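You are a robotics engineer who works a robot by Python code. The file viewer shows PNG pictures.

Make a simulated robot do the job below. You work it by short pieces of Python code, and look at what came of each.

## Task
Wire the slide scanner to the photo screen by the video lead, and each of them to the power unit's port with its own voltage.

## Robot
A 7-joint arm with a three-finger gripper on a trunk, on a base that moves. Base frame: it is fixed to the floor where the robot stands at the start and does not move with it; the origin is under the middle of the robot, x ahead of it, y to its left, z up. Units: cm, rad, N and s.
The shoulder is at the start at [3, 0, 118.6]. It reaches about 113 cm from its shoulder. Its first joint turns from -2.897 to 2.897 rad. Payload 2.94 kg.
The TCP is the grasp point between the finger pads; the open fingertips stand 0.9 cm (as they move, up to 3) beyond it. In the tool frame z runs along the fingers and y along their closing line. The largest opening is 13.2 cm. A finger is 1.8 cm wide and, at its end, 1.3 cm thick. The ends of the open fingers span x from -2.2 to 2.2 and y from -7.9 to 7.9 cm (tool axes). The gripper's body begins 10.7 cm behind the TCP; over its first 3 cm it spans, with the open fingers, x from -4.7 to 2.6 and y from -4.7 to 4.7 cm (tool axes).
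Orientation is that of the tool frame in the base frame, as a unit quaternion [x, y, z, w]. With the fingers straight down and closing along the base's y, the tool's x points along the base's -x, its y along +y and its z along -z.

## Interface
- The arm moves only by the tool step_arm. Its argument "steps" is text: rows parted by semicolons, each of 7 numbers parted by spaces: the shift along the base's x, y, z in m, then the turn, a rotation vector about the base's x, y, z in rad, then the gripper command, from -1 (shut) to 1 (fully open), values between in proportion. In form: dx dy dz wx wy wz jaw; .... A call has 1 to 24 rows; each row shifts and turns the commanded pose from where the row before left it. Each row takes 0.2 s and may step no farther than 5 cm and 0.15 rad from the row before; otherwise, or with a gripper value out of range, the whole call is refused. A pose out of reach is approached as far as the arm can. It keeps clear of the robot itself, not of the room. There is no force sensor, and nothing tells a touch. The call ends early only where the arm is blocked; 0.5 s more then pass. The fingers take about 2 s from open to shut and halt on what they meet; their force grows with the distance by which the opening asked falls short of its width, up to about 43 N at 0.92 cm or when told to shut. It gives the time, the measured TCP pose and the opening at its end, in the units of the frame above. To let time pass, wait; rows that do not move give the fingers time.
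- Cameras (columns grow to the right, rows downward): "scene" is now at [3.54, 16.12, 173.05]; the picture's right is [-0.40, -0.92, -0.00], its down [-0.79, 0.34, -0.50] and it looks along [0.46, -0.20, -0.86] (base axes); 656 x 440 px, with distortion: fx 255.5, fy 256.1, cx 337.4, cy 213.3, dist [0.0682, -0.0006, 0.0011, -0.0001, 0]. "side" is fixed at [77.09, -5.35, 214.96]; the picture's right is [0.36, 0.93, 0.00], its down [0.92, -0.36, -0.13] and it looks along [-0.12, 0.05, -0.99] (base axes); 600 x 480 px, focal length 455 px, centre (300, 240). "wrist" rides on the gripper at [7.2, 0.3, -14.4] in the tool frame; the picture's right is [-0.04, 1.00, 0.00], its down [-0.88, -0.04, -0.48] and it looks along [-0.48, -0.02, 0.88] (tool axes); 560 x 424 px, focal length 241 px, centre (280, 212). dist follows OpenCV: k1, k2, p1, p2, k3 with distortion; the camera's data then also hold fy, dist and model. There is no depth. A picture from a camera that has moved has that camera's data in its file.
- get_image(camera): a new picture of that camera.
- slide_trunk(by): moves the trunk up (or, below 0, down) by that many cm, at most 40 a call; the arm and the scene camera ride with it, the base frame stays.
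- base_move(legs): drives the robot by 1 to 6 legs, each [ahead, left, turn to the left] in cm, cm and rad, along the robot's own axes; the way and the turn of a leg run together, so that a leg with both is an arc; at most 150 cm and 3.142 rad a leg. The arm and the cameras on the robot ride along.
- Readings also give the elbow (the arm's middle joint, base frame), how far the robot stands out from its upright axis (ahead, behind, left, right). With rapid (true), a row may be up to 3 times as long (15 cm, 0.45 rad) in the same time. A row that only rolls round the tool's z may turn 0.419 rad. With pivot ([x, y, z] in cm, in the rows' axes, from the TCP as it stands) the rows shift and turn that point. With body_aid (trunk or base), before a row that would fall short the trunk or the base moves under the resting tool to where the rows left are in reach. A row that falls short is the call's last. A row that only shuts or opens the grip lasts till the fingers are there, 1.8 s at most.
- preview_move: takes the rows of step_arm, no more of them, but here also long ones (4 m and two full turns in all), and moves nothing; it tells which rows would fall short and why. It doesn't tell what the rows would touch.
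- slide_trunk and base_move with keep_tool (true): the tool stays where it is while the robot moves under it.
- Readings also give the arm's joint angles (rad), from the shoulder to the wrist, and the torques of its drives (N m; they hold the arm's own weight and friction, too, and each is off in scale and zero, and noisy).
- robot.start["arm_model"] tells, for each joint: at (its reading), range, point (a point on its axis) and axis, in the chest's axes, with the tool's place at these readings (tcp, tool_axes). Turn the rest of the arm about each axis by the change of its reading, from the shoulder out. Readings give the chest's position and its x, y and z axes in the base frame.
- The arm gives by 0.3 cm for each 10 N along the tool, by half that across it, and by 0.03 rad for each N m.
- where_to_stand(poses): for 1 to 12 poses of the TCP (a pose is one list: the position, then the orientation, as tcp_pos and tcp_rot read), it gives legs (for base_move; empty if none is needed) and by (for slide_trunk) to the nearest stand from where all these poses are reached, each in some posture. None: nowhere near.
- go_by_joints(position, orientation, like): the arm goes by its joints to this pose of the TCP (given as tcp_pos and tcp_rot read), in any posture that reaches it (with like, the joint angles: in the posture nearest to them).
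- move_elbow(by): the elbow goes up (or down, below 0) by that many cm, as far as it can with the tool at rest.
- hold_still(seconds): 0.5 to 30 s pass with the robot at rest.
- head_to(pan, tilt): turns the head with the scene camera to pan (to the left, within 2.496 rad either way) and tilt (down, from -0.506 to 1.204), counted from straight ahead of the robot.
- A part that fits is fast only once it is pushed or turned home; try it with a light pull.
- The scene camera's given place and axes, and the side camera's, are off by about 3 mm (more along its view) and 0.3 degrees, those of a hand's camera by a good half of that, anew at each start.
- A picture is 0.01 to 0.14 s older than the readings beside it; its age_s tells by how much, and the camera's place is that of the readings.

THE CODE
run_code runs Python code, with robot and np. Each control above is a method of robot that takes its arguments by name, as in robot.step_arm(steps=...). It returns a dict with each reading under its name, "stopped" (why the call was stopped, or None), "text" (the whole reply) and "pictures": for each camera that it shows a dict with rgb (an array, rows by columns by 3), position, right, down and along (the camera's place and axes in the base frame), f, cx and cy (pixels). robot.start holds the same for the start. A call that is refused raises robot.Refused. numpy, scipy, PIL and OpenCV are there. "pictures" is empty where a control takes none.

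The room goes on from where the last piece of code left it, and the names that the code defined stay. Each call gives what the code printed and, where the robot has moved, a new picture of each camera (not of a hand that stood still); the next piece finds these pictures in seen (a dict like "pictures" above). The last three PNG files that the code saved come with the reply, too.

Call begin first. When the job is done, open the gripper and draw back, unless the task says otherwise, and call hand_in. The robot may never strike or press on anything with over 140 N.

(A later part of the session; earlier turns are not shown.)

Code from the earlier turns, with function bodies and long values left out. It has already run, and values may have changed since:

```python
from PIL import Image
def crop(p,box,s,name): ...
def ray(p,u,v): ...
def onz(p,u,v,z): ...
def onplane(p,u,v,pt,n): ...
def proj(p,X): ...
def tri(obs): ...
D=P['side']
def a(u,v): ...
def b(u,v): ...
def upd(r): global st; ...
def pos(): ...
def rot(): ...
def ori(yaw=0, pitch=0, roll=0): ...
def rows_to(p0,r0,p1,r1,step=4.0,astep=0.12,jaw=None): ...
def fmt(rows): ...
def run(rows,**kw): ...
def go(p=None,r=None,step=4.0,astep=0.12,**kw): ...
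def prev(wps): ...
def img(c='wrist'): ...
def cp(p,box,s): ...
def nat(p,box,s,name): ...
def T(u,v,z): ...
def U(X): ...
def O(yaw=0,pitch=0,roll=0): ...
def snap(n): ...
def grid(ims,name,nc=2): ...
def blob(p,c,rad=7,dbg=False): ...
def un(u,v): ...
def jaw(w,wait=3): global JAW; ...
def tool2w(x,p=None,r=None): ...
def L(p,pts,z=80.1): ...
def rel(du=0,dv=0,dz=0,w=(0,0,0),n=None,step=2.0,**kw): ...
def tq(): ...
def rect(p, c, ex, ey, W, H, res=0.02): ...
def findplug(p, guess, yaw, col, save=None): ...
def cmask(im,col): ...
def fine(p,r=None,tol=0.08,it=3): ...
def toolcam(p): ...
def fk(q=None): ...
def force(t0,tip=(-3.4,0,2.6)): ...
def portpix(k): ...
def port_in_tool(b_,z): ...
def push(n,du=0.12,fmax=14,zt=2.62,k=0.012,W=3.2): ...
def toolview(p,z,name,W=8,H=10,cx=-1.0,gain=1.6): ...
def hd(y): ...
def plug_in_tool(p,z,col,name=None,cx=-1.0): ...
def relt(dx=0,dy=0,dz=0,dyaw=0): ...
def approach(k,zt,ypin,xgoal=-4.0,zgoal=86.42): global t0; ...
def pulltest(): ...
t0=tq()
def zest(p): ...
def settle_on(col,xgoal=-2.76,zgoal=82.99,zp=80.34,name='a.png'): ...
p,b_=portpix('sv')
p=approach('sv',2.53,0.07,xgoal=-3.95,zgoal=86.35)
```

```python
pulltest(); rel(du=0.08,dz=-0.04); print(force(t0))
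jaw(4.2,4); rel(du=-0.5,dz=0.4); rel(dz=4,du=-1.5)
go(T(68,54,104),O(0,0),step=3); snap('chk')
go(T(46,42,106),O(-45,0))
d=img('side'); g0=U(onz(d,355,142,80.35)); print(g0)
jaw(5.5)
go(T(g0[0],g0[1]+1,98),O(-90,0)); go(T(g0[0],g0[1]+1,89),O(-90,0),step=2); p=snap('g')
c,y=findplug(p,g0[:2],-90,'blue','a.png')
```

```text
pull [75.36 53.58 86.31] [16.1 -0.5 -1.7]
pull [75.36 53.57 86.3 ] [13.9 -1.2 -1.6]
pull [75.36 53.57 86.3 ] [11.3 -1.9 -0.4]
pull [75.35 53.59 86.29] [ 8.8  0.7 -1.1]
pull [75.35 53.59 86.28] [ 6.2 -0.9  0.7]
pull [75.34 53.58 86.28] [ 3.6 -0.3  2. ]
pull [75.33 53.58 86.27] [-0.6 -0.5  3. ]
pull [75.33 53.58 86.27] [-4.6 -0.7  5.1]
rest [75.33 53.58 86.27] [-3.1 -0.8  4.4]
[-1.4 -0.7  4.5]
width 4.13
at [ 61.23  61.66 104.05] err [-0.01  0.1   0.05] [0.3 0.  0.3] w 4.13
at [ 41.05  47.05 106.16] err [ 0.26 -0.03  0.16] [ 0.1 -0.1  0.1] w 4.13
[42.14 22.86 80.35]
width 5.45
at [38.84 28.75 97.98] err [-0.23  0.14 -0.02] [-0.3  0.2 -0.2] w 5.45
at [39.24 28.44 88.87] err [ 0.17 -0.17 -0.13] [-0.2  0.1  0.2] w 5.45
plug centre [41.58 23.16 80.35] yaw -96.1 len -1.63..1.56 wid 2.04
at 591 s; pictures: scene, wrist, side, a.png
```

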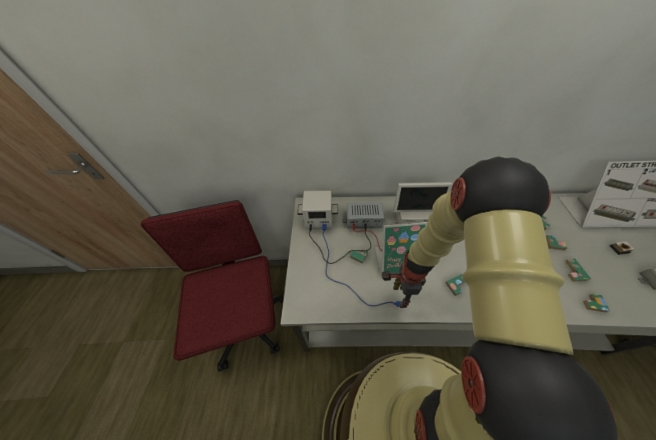

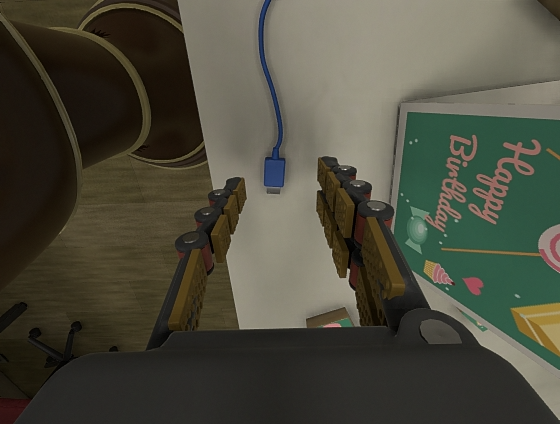

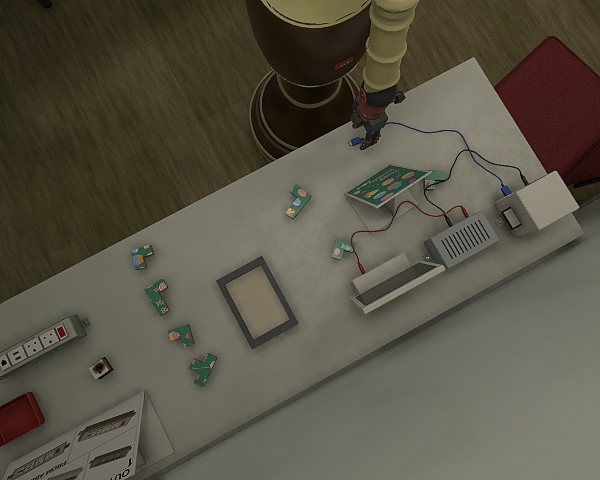

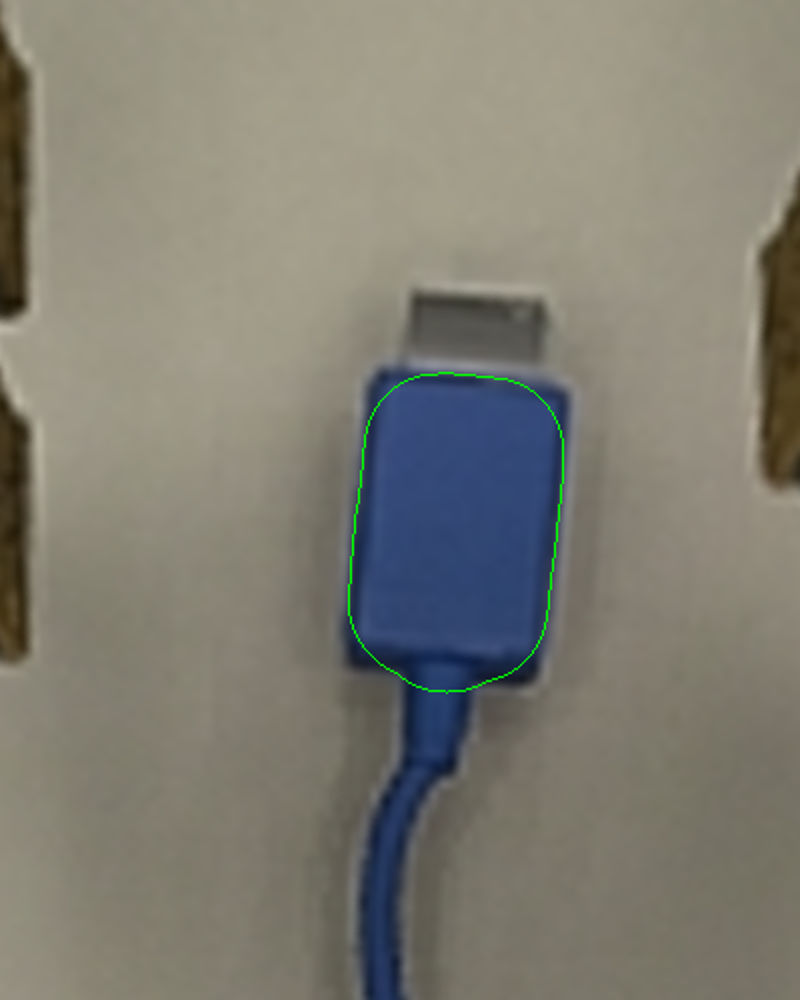

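```python
Rg=O(y,-2); g=c+hd(y)*1.42-Rg.apply([-2.55,0.06,2.6]); print(U(g))
jaw(3.6); go(g+[0,0,3],Rg,step=1.5); go(g+[0,0,0.4],Rg,step=1)
z=settle_on('blue',xgoal=-2.78,zgoal=83.02,zp=80.43)
```

```text
[41.63 24.19 83.04]
width 3.59
at [38.49 29.12 86.07] err [-0.03  0.23  0.03] [-0.1 -0.1  0. ] w 3.59
at [38.4  28.77 83.57] err [-0.12 -0.12  0.13] [-0.1 -0.1  0. ] w 3.59
front sil x -2.72 y 0.27  yaw(left+) -0.0 width 2.02
[41.49 24.09 83.57] 83.5
front sil x -2.82 y -0.02  yaw(left+) -0.0 width 2.04
[41.78 24.08 83.25] 83.17
front sil x -2.78 y 0.02  yaw(left+) -0.0 width 2.04
[41.76 24.03 83.22] 83.17
front sil x -2.68 y 0.05  yaw(left+) 0.0 width 2.03
[41.77 24.12 83.09] 83.05
front sil x -2.66 y 0.08  yaw(left+) 0.4 width 2.03
[41.76 24.12 83.08] 83.04
at 596 s; pictures: scene, wrist, side, a.png
```

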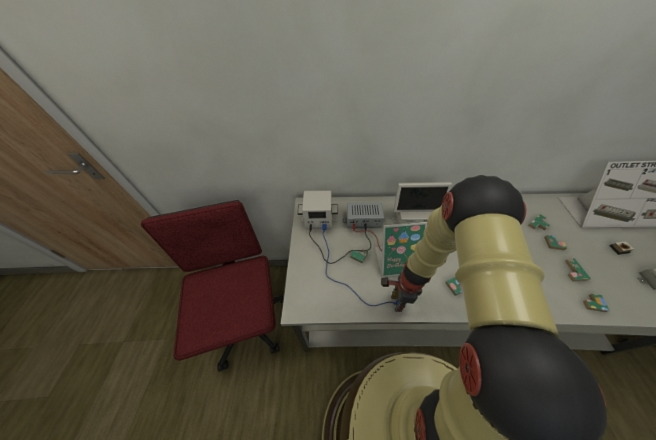

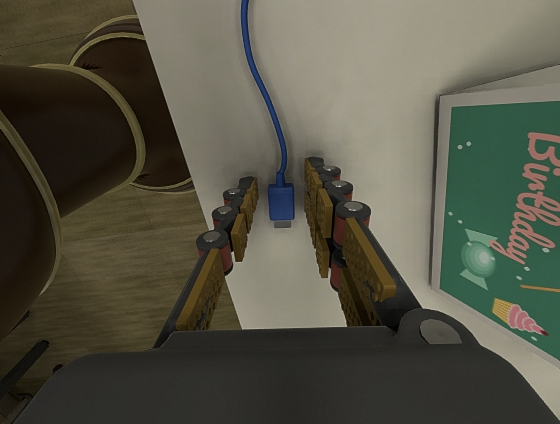

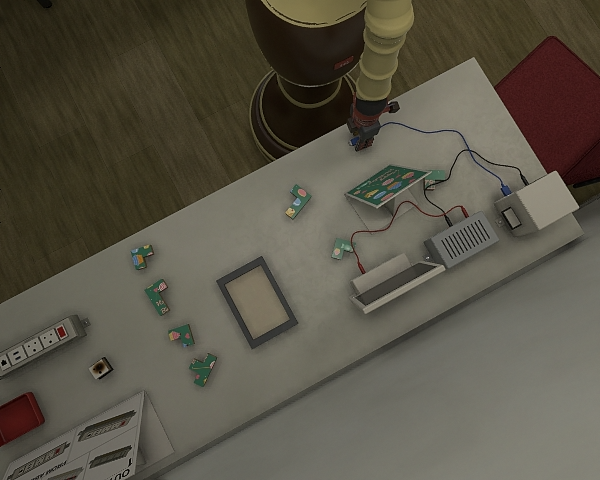

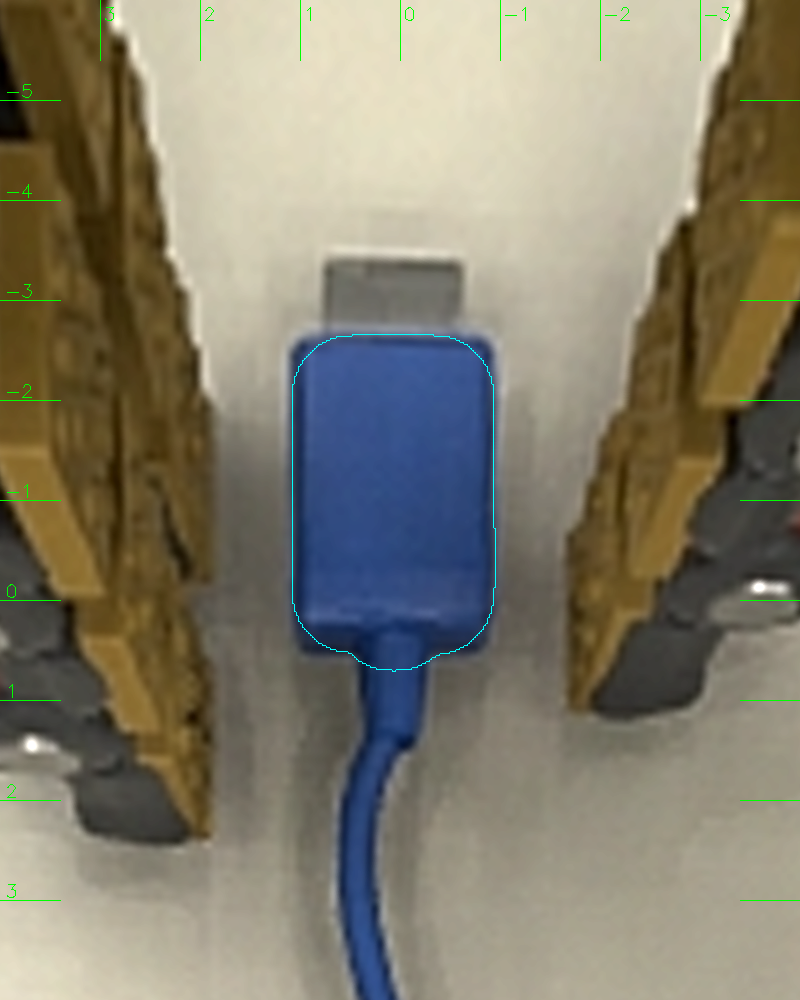

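```python
p=snap('g'); xf,yf,yw=plug_in_tool(p,zest(p)-80.43,'blue')
if abs(xf+2.78)>0.05: relt(xf+2.78,0,0)
jaw(2.3); jaw(0,6); p=snap('g'); zg=zest(p); print(U(pos()),zg); Rgrasp=rot(); print((O(y,0).inv()*Rgrasp).as_rotvec(degrees=True))
i1=toolview(p,zg-80.43,None,W=5)
rel(dz=3,dv=1,step=1); p=snap('g'); i2=toolview(p,zg-80.43,None,W=5)
grid([Image.fromarray(i1),Image.fromarray(i2)],'a.png')
go(T(43,31,99),step=1.3)
go(T(51,41,117),O(-70,-2),step=1.3)
go(T(67,45,129),O(-30,-2),step=1.3)
go(T(79,42,129),O(0,-2),step=1.3,astep=0.06)
```

```text
front sil x -2.72 y 0.05  yaw(left+) -0.3 width 2.04
width 2.32
width 1.99
[41.76 24.18 82.91] 82.91652580509768
[-0.25404889  2.02445326  0.2955895 ]
at [39.13 35.89 99.1 ] err [0.04 0.08 0.1 ] [ 0.2  0.  -0.2] w 1.99
at [ 46.05  46.73 116.95] err [ 0.18  0.06 -0.05] [-0.1 -0.1  0.1] w 1.99
at [ 61.03  52.16 128.97] err [-0.26 -0.35 -0.03] [-0.2  0.1 -0.1] w 1.99
at [ 73.71  50.91 128.81] err [ 0.15 -0.02 -0.19] [0.2 0.1 0.3] w 1.99
at 615 s; pictures: scene, wrist, side, a.png
```

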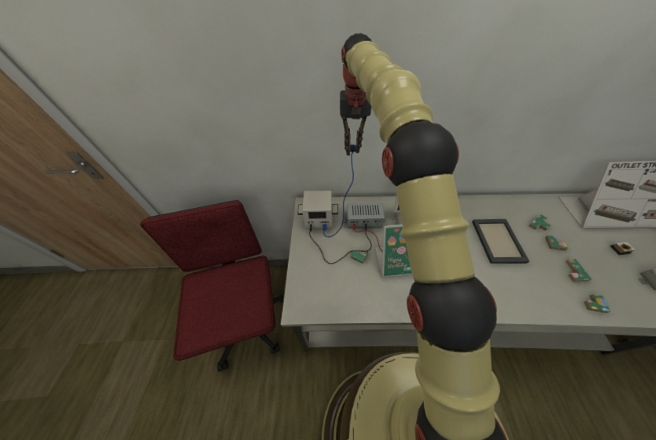

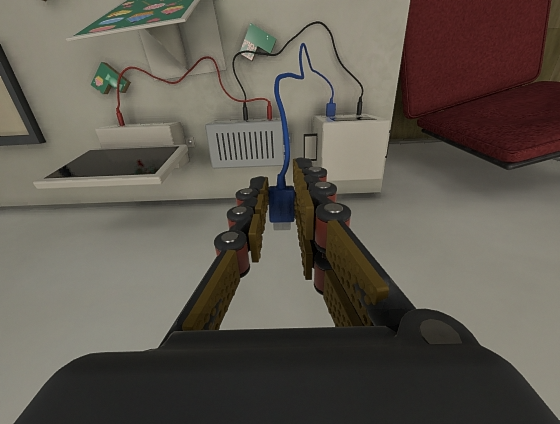

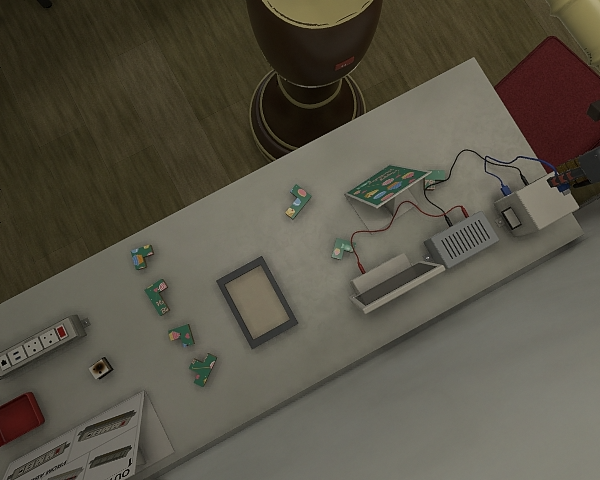

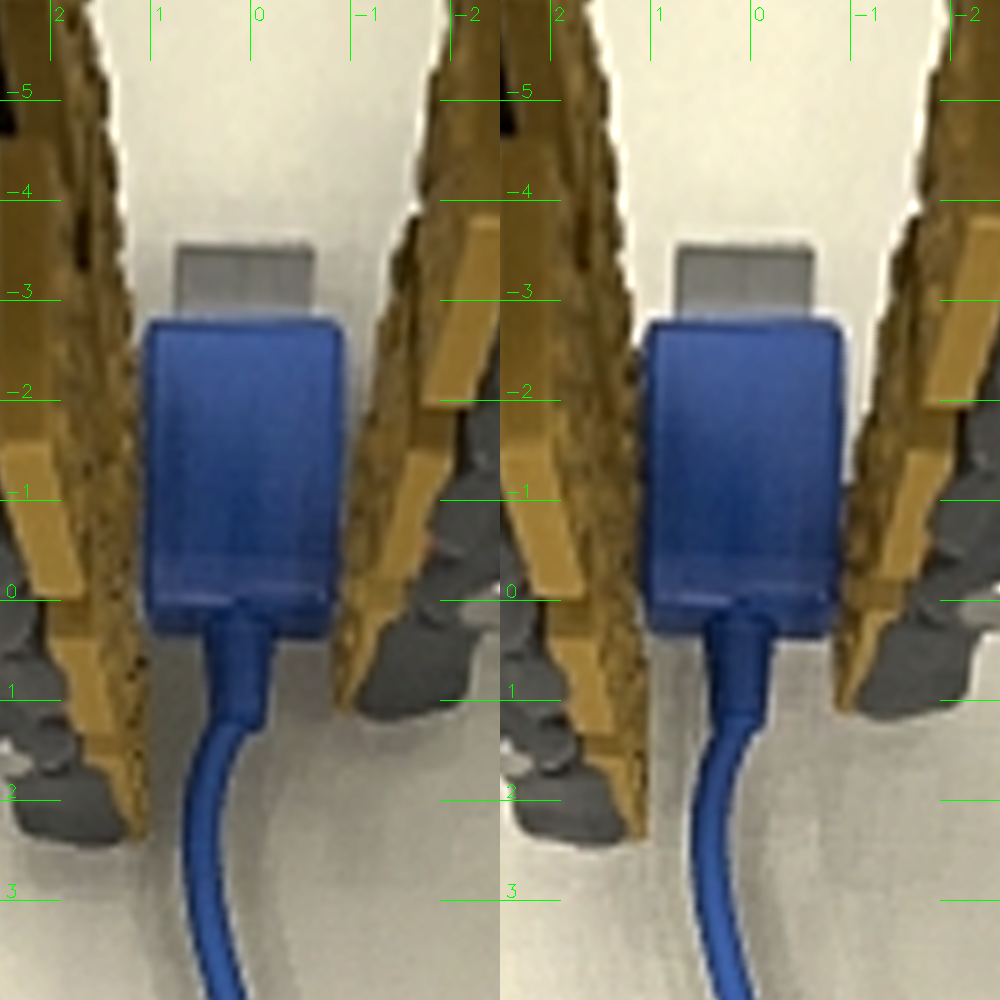

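```python
ims=[]
for w in [(80,30,122),(77,17,108),(75,11,98)]:
    go(T(*w),O(0,-2),step=1.3); ims.append(Image.fromarray(img()['rgb']))
go(T(74.0,10.3,92),O(0,-2),step=1.0); fine(T(74.05,10.3,92),O(0,-2)); ims.append(Image.fromarray(img()['rgb']))
grid(ims,'a.png')
```

```text
at [ 75.82  39.23 122.  ] err [-0.13  0.1   0.  ] [0.2 0.1 0.3] w 1.99
at [ 74.5  26.  108. ] err [0.01 0.13 0.  ] [-0.4 -0.3 -0.3] w 1.99
at [73.27 19.66 98.1 ] err [ 0.07 -0.02  0.1 ] [ 0.1  0.1 -0.3] w 1.99
at [72.26 18.8  92.08] err [-0.03 -0.06  0.08] [0.2 0.1 0.2] w 1.99
fine [74.3  10.28 92.04] [ 0.25 -0.02  0.04] [-0.5  0.2 -0.3]
at 629 s; pictures: scene, wrist, side, a.png
```

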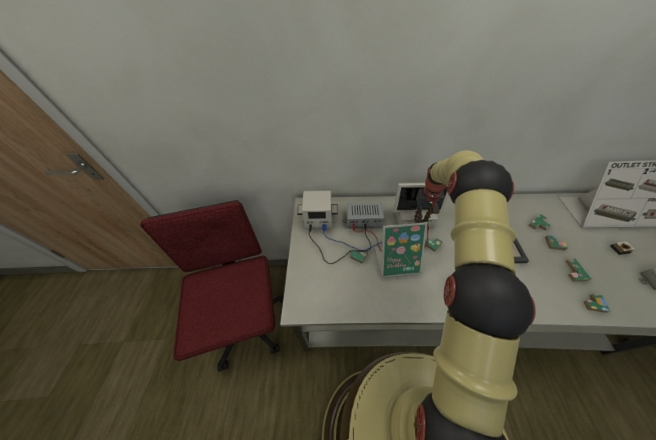

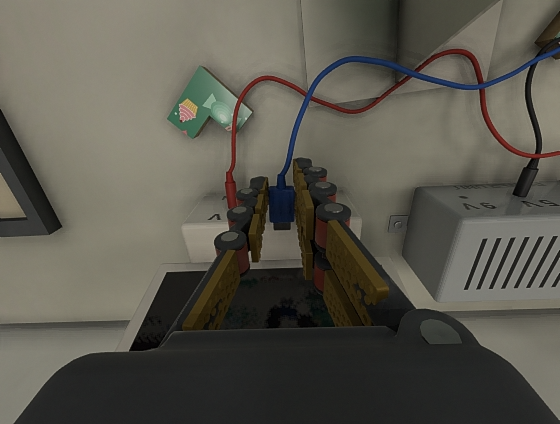

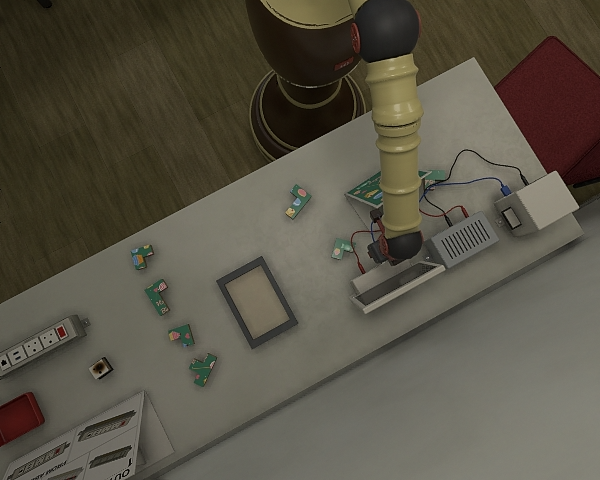

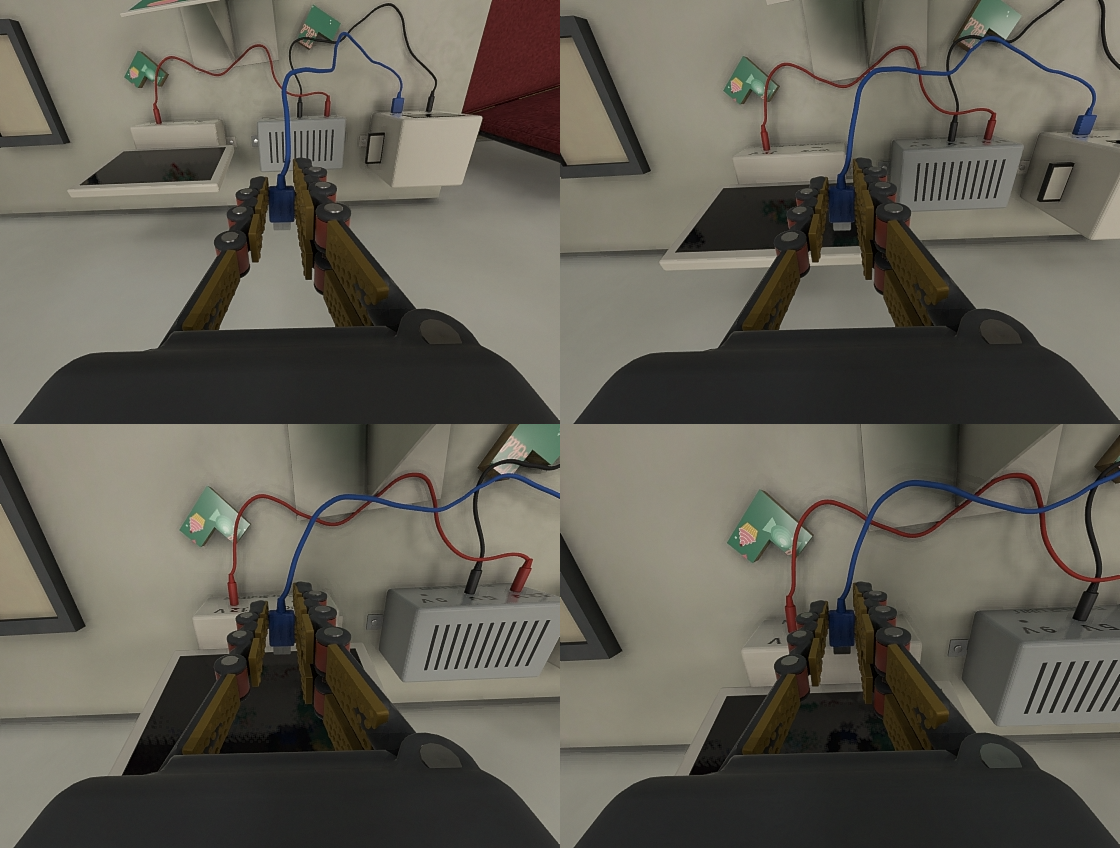

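```python
rel(du=-0.2,dz=-3,step=0.8); print(U(pos()))
rel(du=74.1-U(pos())[0],dz=86.45-pos()[2],step=0.8); print(U(pos()))
fine(T(74.15,10.3,86.43),O(0,-2),tol=0.12,it=2)
ims=[]
for i in range(2):
    rel(dv=1.0,step=0.5); print(U(pos())); d=img('side')
    ims.append(Image.fromarray(d['rgb']).crop((335,170,435,270)).resize((700,700),Image.BICUBIC))
grid(ims,'a.png')
p=snap('tmp'); toolview(p,2.47,'b.png');
```

```text
[73.96 10.3  88.98]
[74.03 10.08 86.61]
fine [74.08 10.28 86.51] [-0.07 -0.02  0.08] [ 0.2 -0.   0.1]
[74.21 11.25 86.38]
[74.25 12.17 86.43]
at 635 s; pictures: scene, wrist, side, a.png, b.png
```

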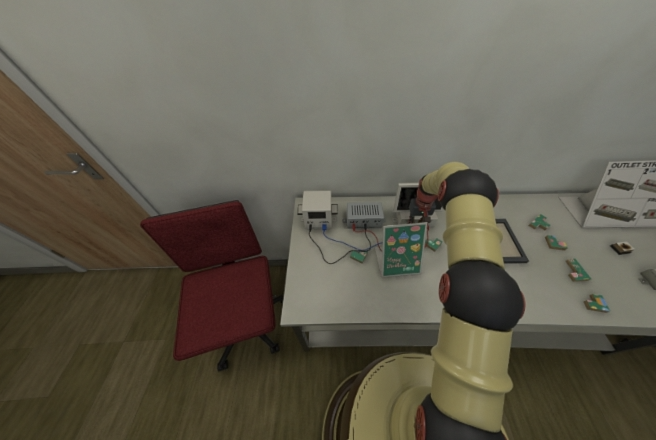

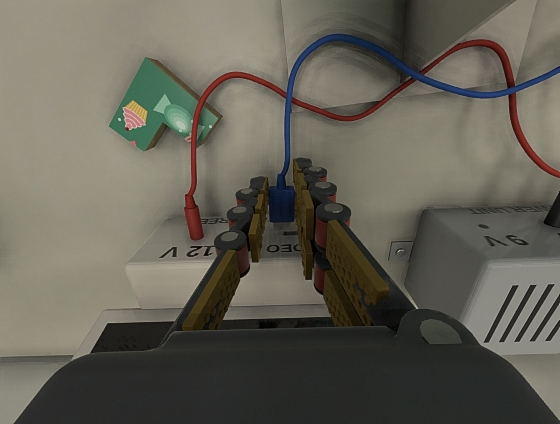

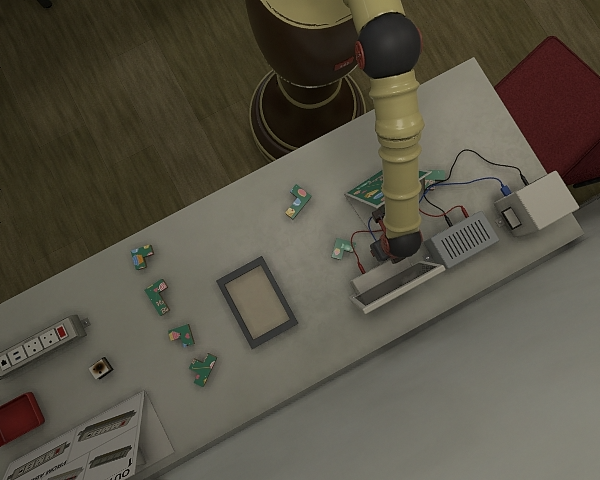

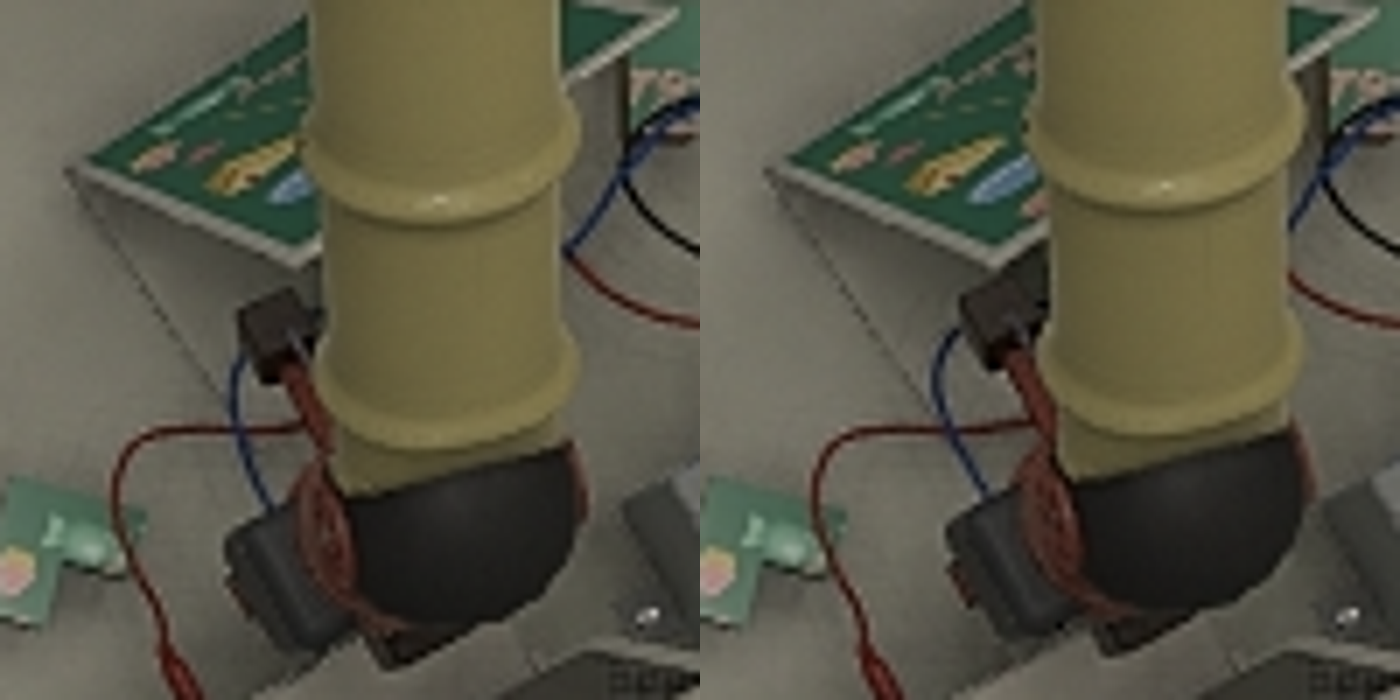

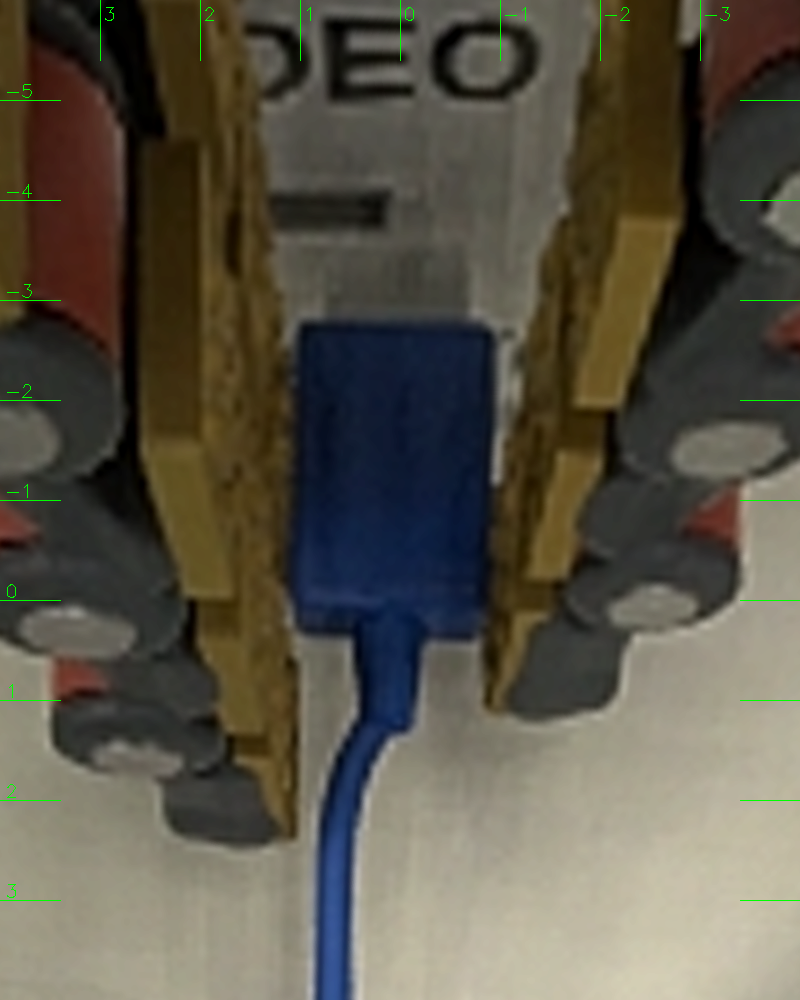

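```python
rel(dv=0.83,w=(0,0,0.012),step=0.5)
ts=[]
for i in range(4):
    p,b_=portpix('cv'); x,yy=port_in_tool(b_,2.47); ts.append(tq()); print(U(pos()),x,yy,round(zest(p),2))
    if abs(yy-0.03)<0.04 and i>0: break
    rel(dv=(yy-0.03)*0.8,dz=(86.42-zest(p))*0.4)
t0=np.mean(ts,0); toolview(p,2.47,'b.png')
push(12,du=0.12,fmax=6,zt=2.47)
```

```text
[74.22 13.09 86.32] -3.82 -0.02 86.33
[74.22 13.07 86.31] -3.83 0.02 86.32
0 [74.22 13.07 86.31] [-0.1  0.1  0.3] 1.99
1 [74.44 13.04 86.31] [-0.4 -0.2  0.1] 1.99
2 [74.57 13.08 86.47] [ 0.9  0.  -0.9] 1.99
3 [74.61 13.11 86.42] [ 0.8 -0.2  1. ] 1.99
4 [74.72 13.09 86.44] [ 2.7 -0.5  0.9] 1.99
5 [74.76 13.08 86.44] [ 2.9 -0.5  1.2] 1.99
6 [74.83 13.11 86.44] [ 5.   0.1 -1.6] 1.99
7 [74.87 13.1  86.45] [ 6.4 -0.4 -1.2] 1.99
at 640 s; pictures: scene, wrist, side, b.png, a.png
```

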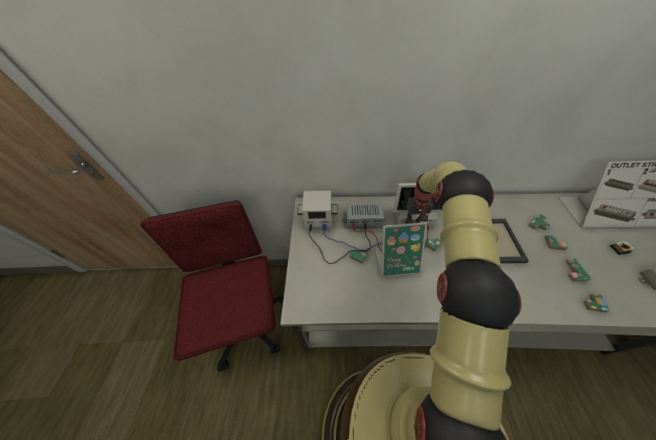

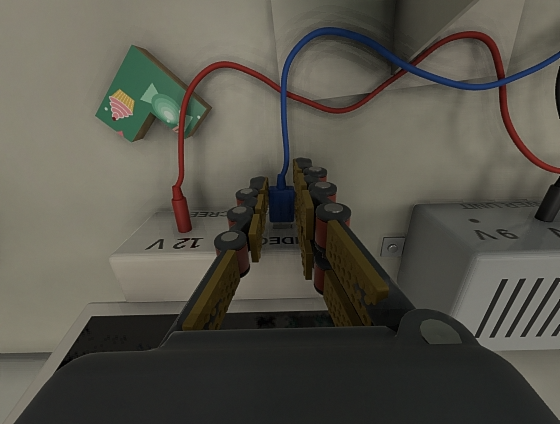

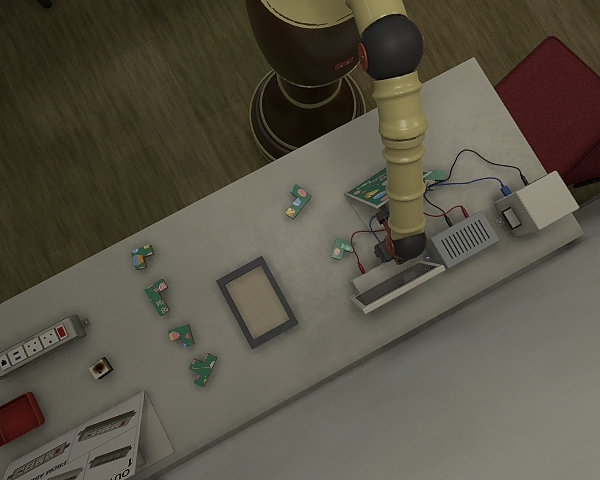

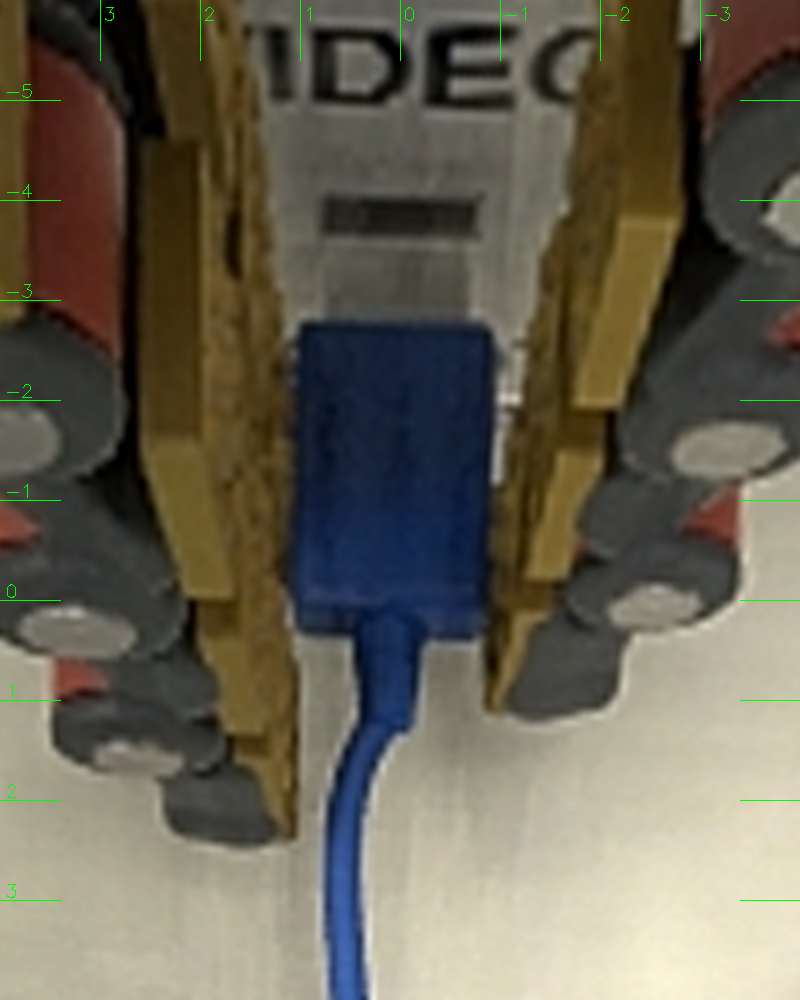

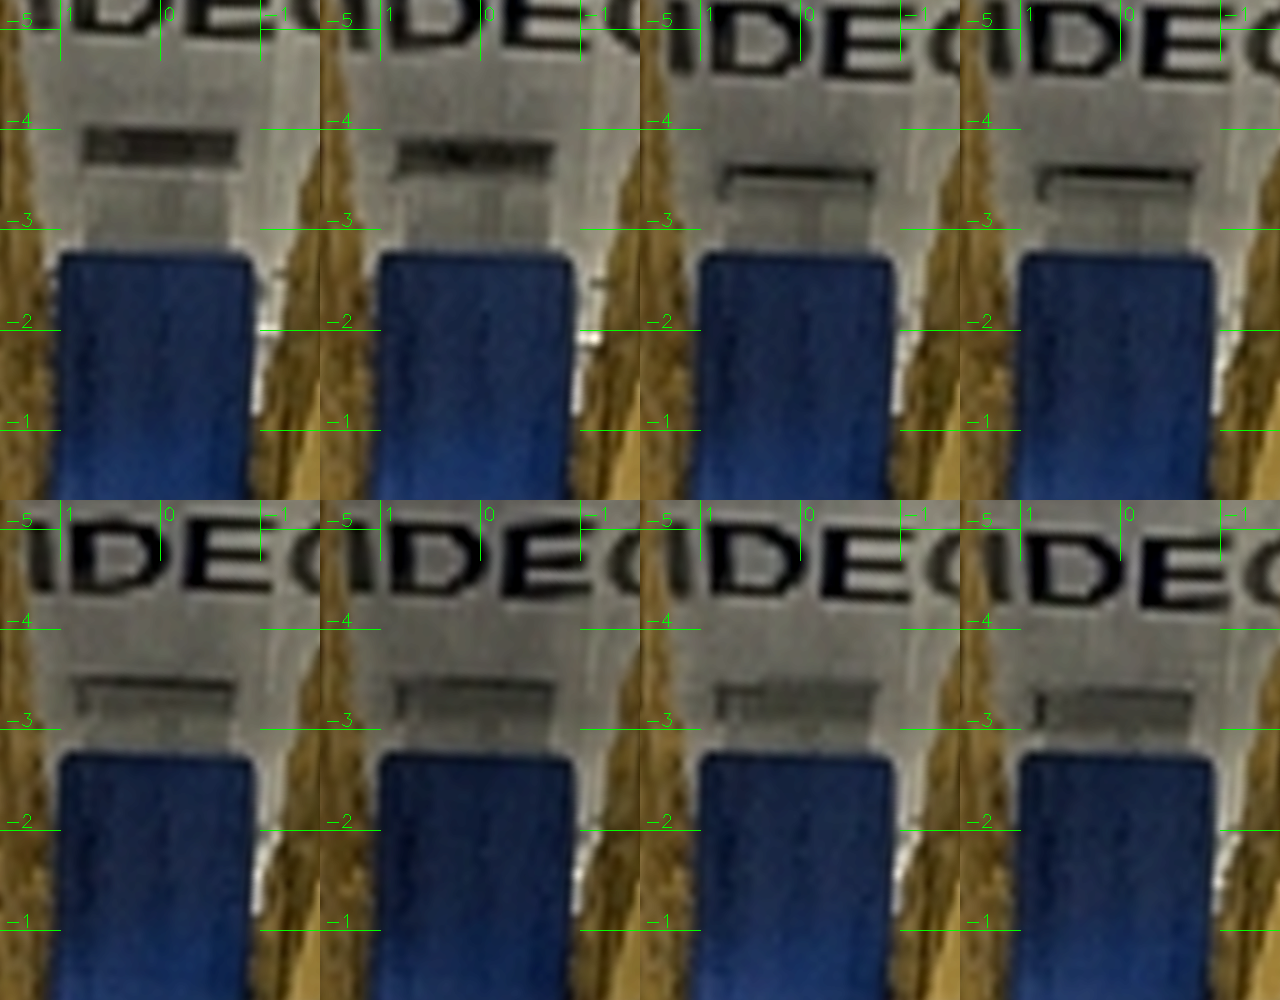

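```python
push(14,du=0.12,fmax=17,zt=2.47)
```

```text
0 [75.02 13.12 86.49] [ 7.  -0.7 -0.7] 1.99
1 [75.09 13.05 86.41] [ 9.1 -0.9 -2. ] 1.99
2 [75.14 13.06 86.42] [11.2  0.7 -0.7] 1.99
3 [75.39 12.98 86.38] [ 9.6  0.3 -3.2] 1.99
4 [75.45 12.98 86.44] [ 9.5 -0.8 -0.4] 1.99
5 [75.47 12.97 86.44] [ 9.3 -0.5 -0.3] 1.99
6 [75.5  12.97 86.44] [11.5  1.5 -0.2] 1.99
7 [75.42 13.08 86.53] [14.   2.  -1.4] 1.99
8 [75.42 13.08 86.53] [16.8  0.3 -2.6] 1.99
9 [75.44 13.08 86.55] [21.1  1.9 -3.1] 1.99
at 644 s; pictures: scene, wrist, side, a.png
```

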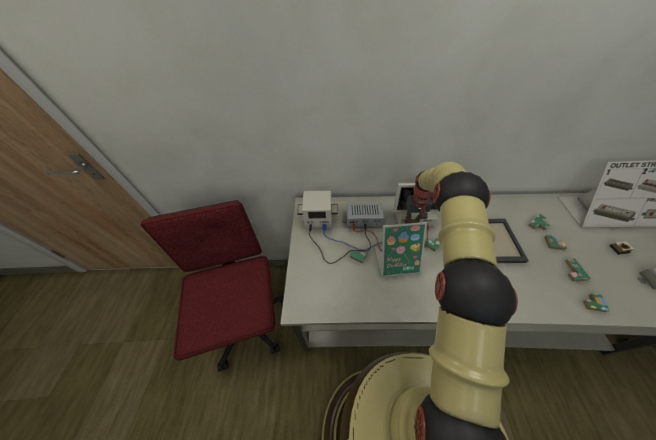

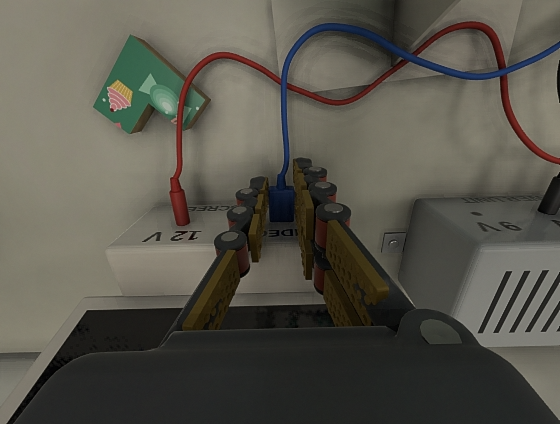

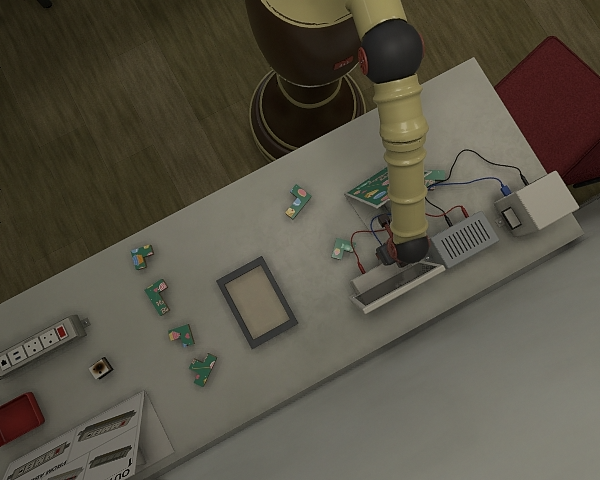

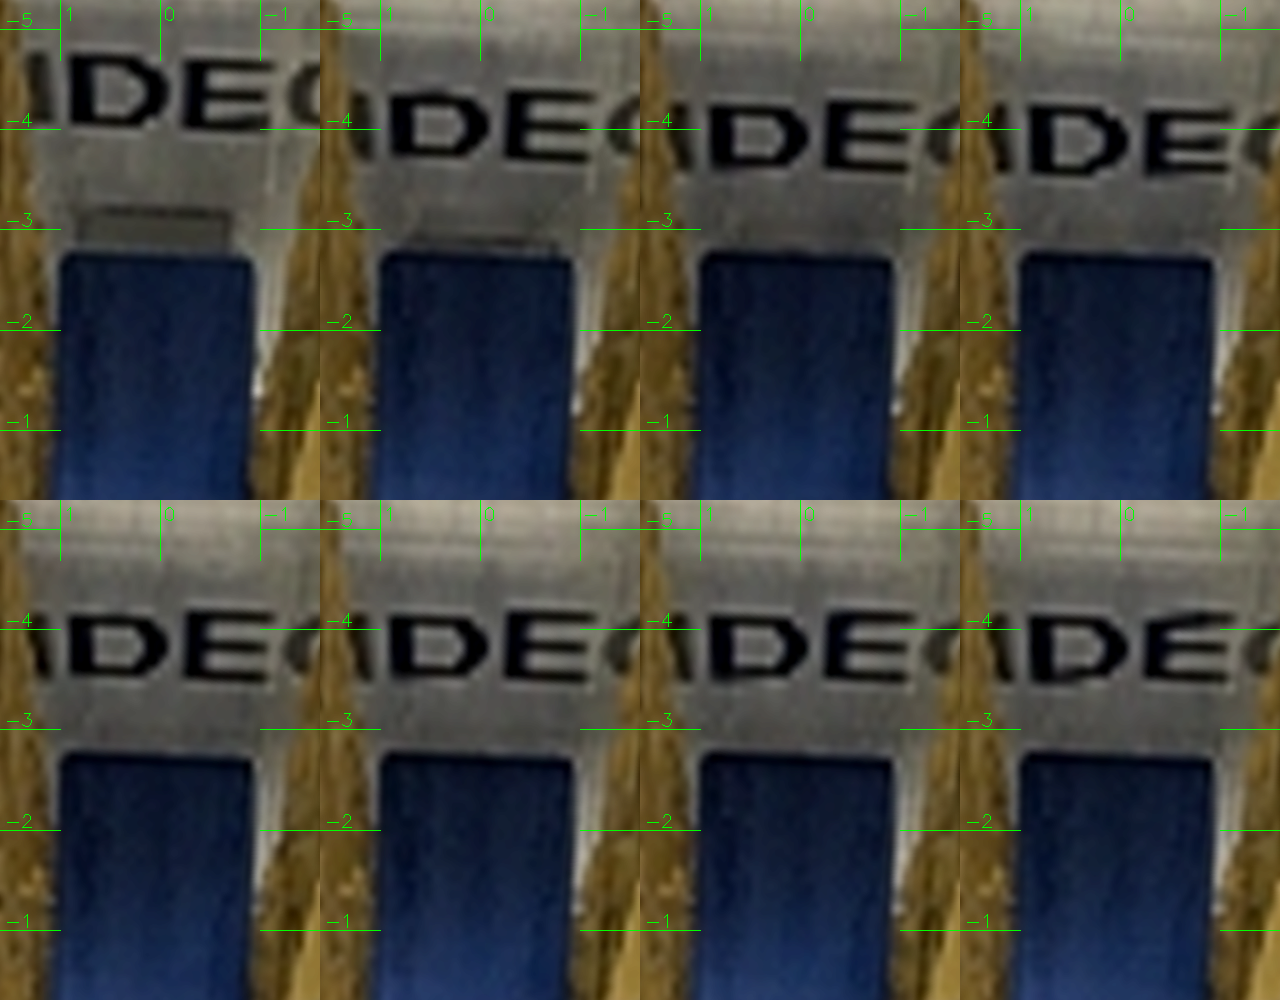

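```python
pulltest(); rel(du=0.08,dz=-0.04); print(force(t0))
jaw(4.2,4); rel(du=-0.3,dz=0.5); print(U(pos())); rel(dz=8,step=1.0); print(U(pos()))
go(T(75,12,110),O(0,0),step=2.5)
jaw(13.2)
```

```text
pull [75.44 13.08 86.54] [17.6  2.4 -1. ]
pull [75.43 13.08 86.54] [14.8  2.4 -0.2]
pull [75.43 13.08 86.53] [12.1  2.6  0.7]
pull [75.42 13.08 86.53] [10.3  2.4  1.4]
pull [75.41 13.08 86.52] [6.3 2.3 2.9]
pull [75.41 13.08 86.52] [2.4 1.6 5.9]
pull [75.41 13.08 86.51] [-0.2  1.6  7.6]
pull [75.4  13.08 86.51] [-2.9  2.3  9.6]
rest [75.4  13.07 86.51] [1.4 1.6 7.1]
[4.3 1.6 4.5]
width 4.12
[75.28 13.11 87.22]
[75.44 12.97 95.12]
at [ 72.85  20.85 110.08] err [-0.24  0.18  0.08] [-0.   0.2 -0. ] w 4.12
width 13.16
at 656 s; pictures: scene, wrist, side
```

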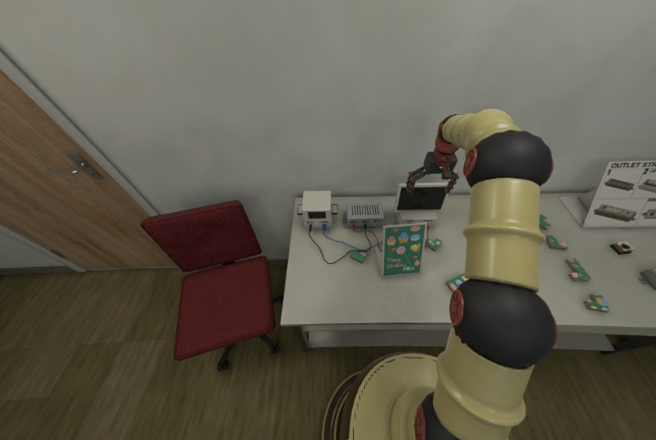

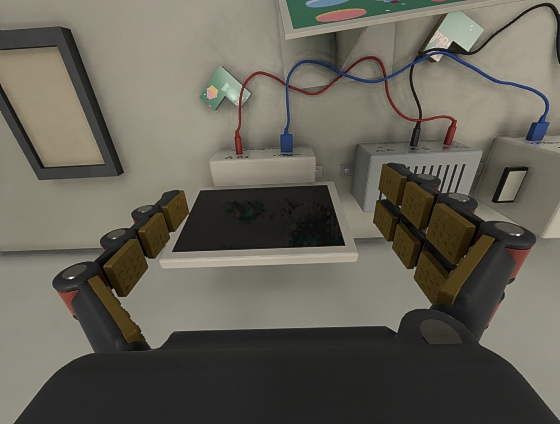

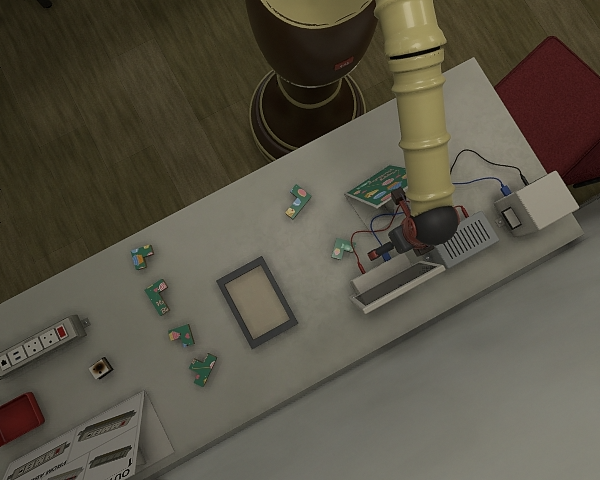

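```python
ims=[]
def portview(p,v_,W=14):
    im,_=rect(p,T(76,v_,83.85),T(0,-1,0),T(1,0,0),W,8,0.02); return Image.fromarray(np.clip(im*1.4,0,255).astype(np.uint8))
go(T(82.5,9,108),O(0,0),step=2.5); ims.append(portview(snap('f0'),9))
go(T(82.5,37,108),O(0,0),step=3); ims.append(portview(snap('f1'),37))
go(T(82,56.8,108),O(0,0),step=3); ims.append(portview(snap('f2'),56.8))
grid(ims,'a.png')
go(T(66,52,106),O(0,0),step=3); go(T(66,50,93),O(-5,20),step=2.5); p=snap('f3'); nat(p,(0,0,560,340),2.4,'b.png')
go(T(62,52,112),O(0,0),step=3); go(T(34,45,118),O(0,0))
upd(robot.hold_still(seconds=3))
d=img('side')
grid([Image.fromarray(D['rgb']),Image.fromarray(d['rgb']),Image.fromarray(np.clip(np.abs(D['rgb'].astype(int)-d['rgb'])*3,0,255).astype(np.uint8))],'c.png')
```

```text
at [ 80.65  18.46 107.82] err [-0.24 -0.1  -0.18] [-0.4  0.2 -0. ] w 13.16
at [ 77.81  46.43 108.21] err [0.19 0.06 0.21] [-0.1 -0.2 -0.2] w 13.16
at [ 74.72  66.1  107.93] err [-0.09  0.12 -0.07] [ 0.  -0.2  0.3] w 13.16
at [ 59.42  59.01 106.02] err [-0.06 -0.34  0.02] [ 0.5 -0.3 -0.2] w 13.16
at [59.75 57.56 93.16] err [0.03 0.2  0.16] [-0.3  0.8 -0.2] w 13.16
at [ 55.42  58.63 111.91] err [-0.09 -0.25 -0.09] [ 0.  -0.3  0.2] w 13.16
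at [ 28.17  48.64 117.88] err [-0.35 -0.02 -0.12] [ 0.1 -0.3  0.1] w 13.16
at 674 s; pictures: scene, wrist, side, a.png, b.png, c.png
```

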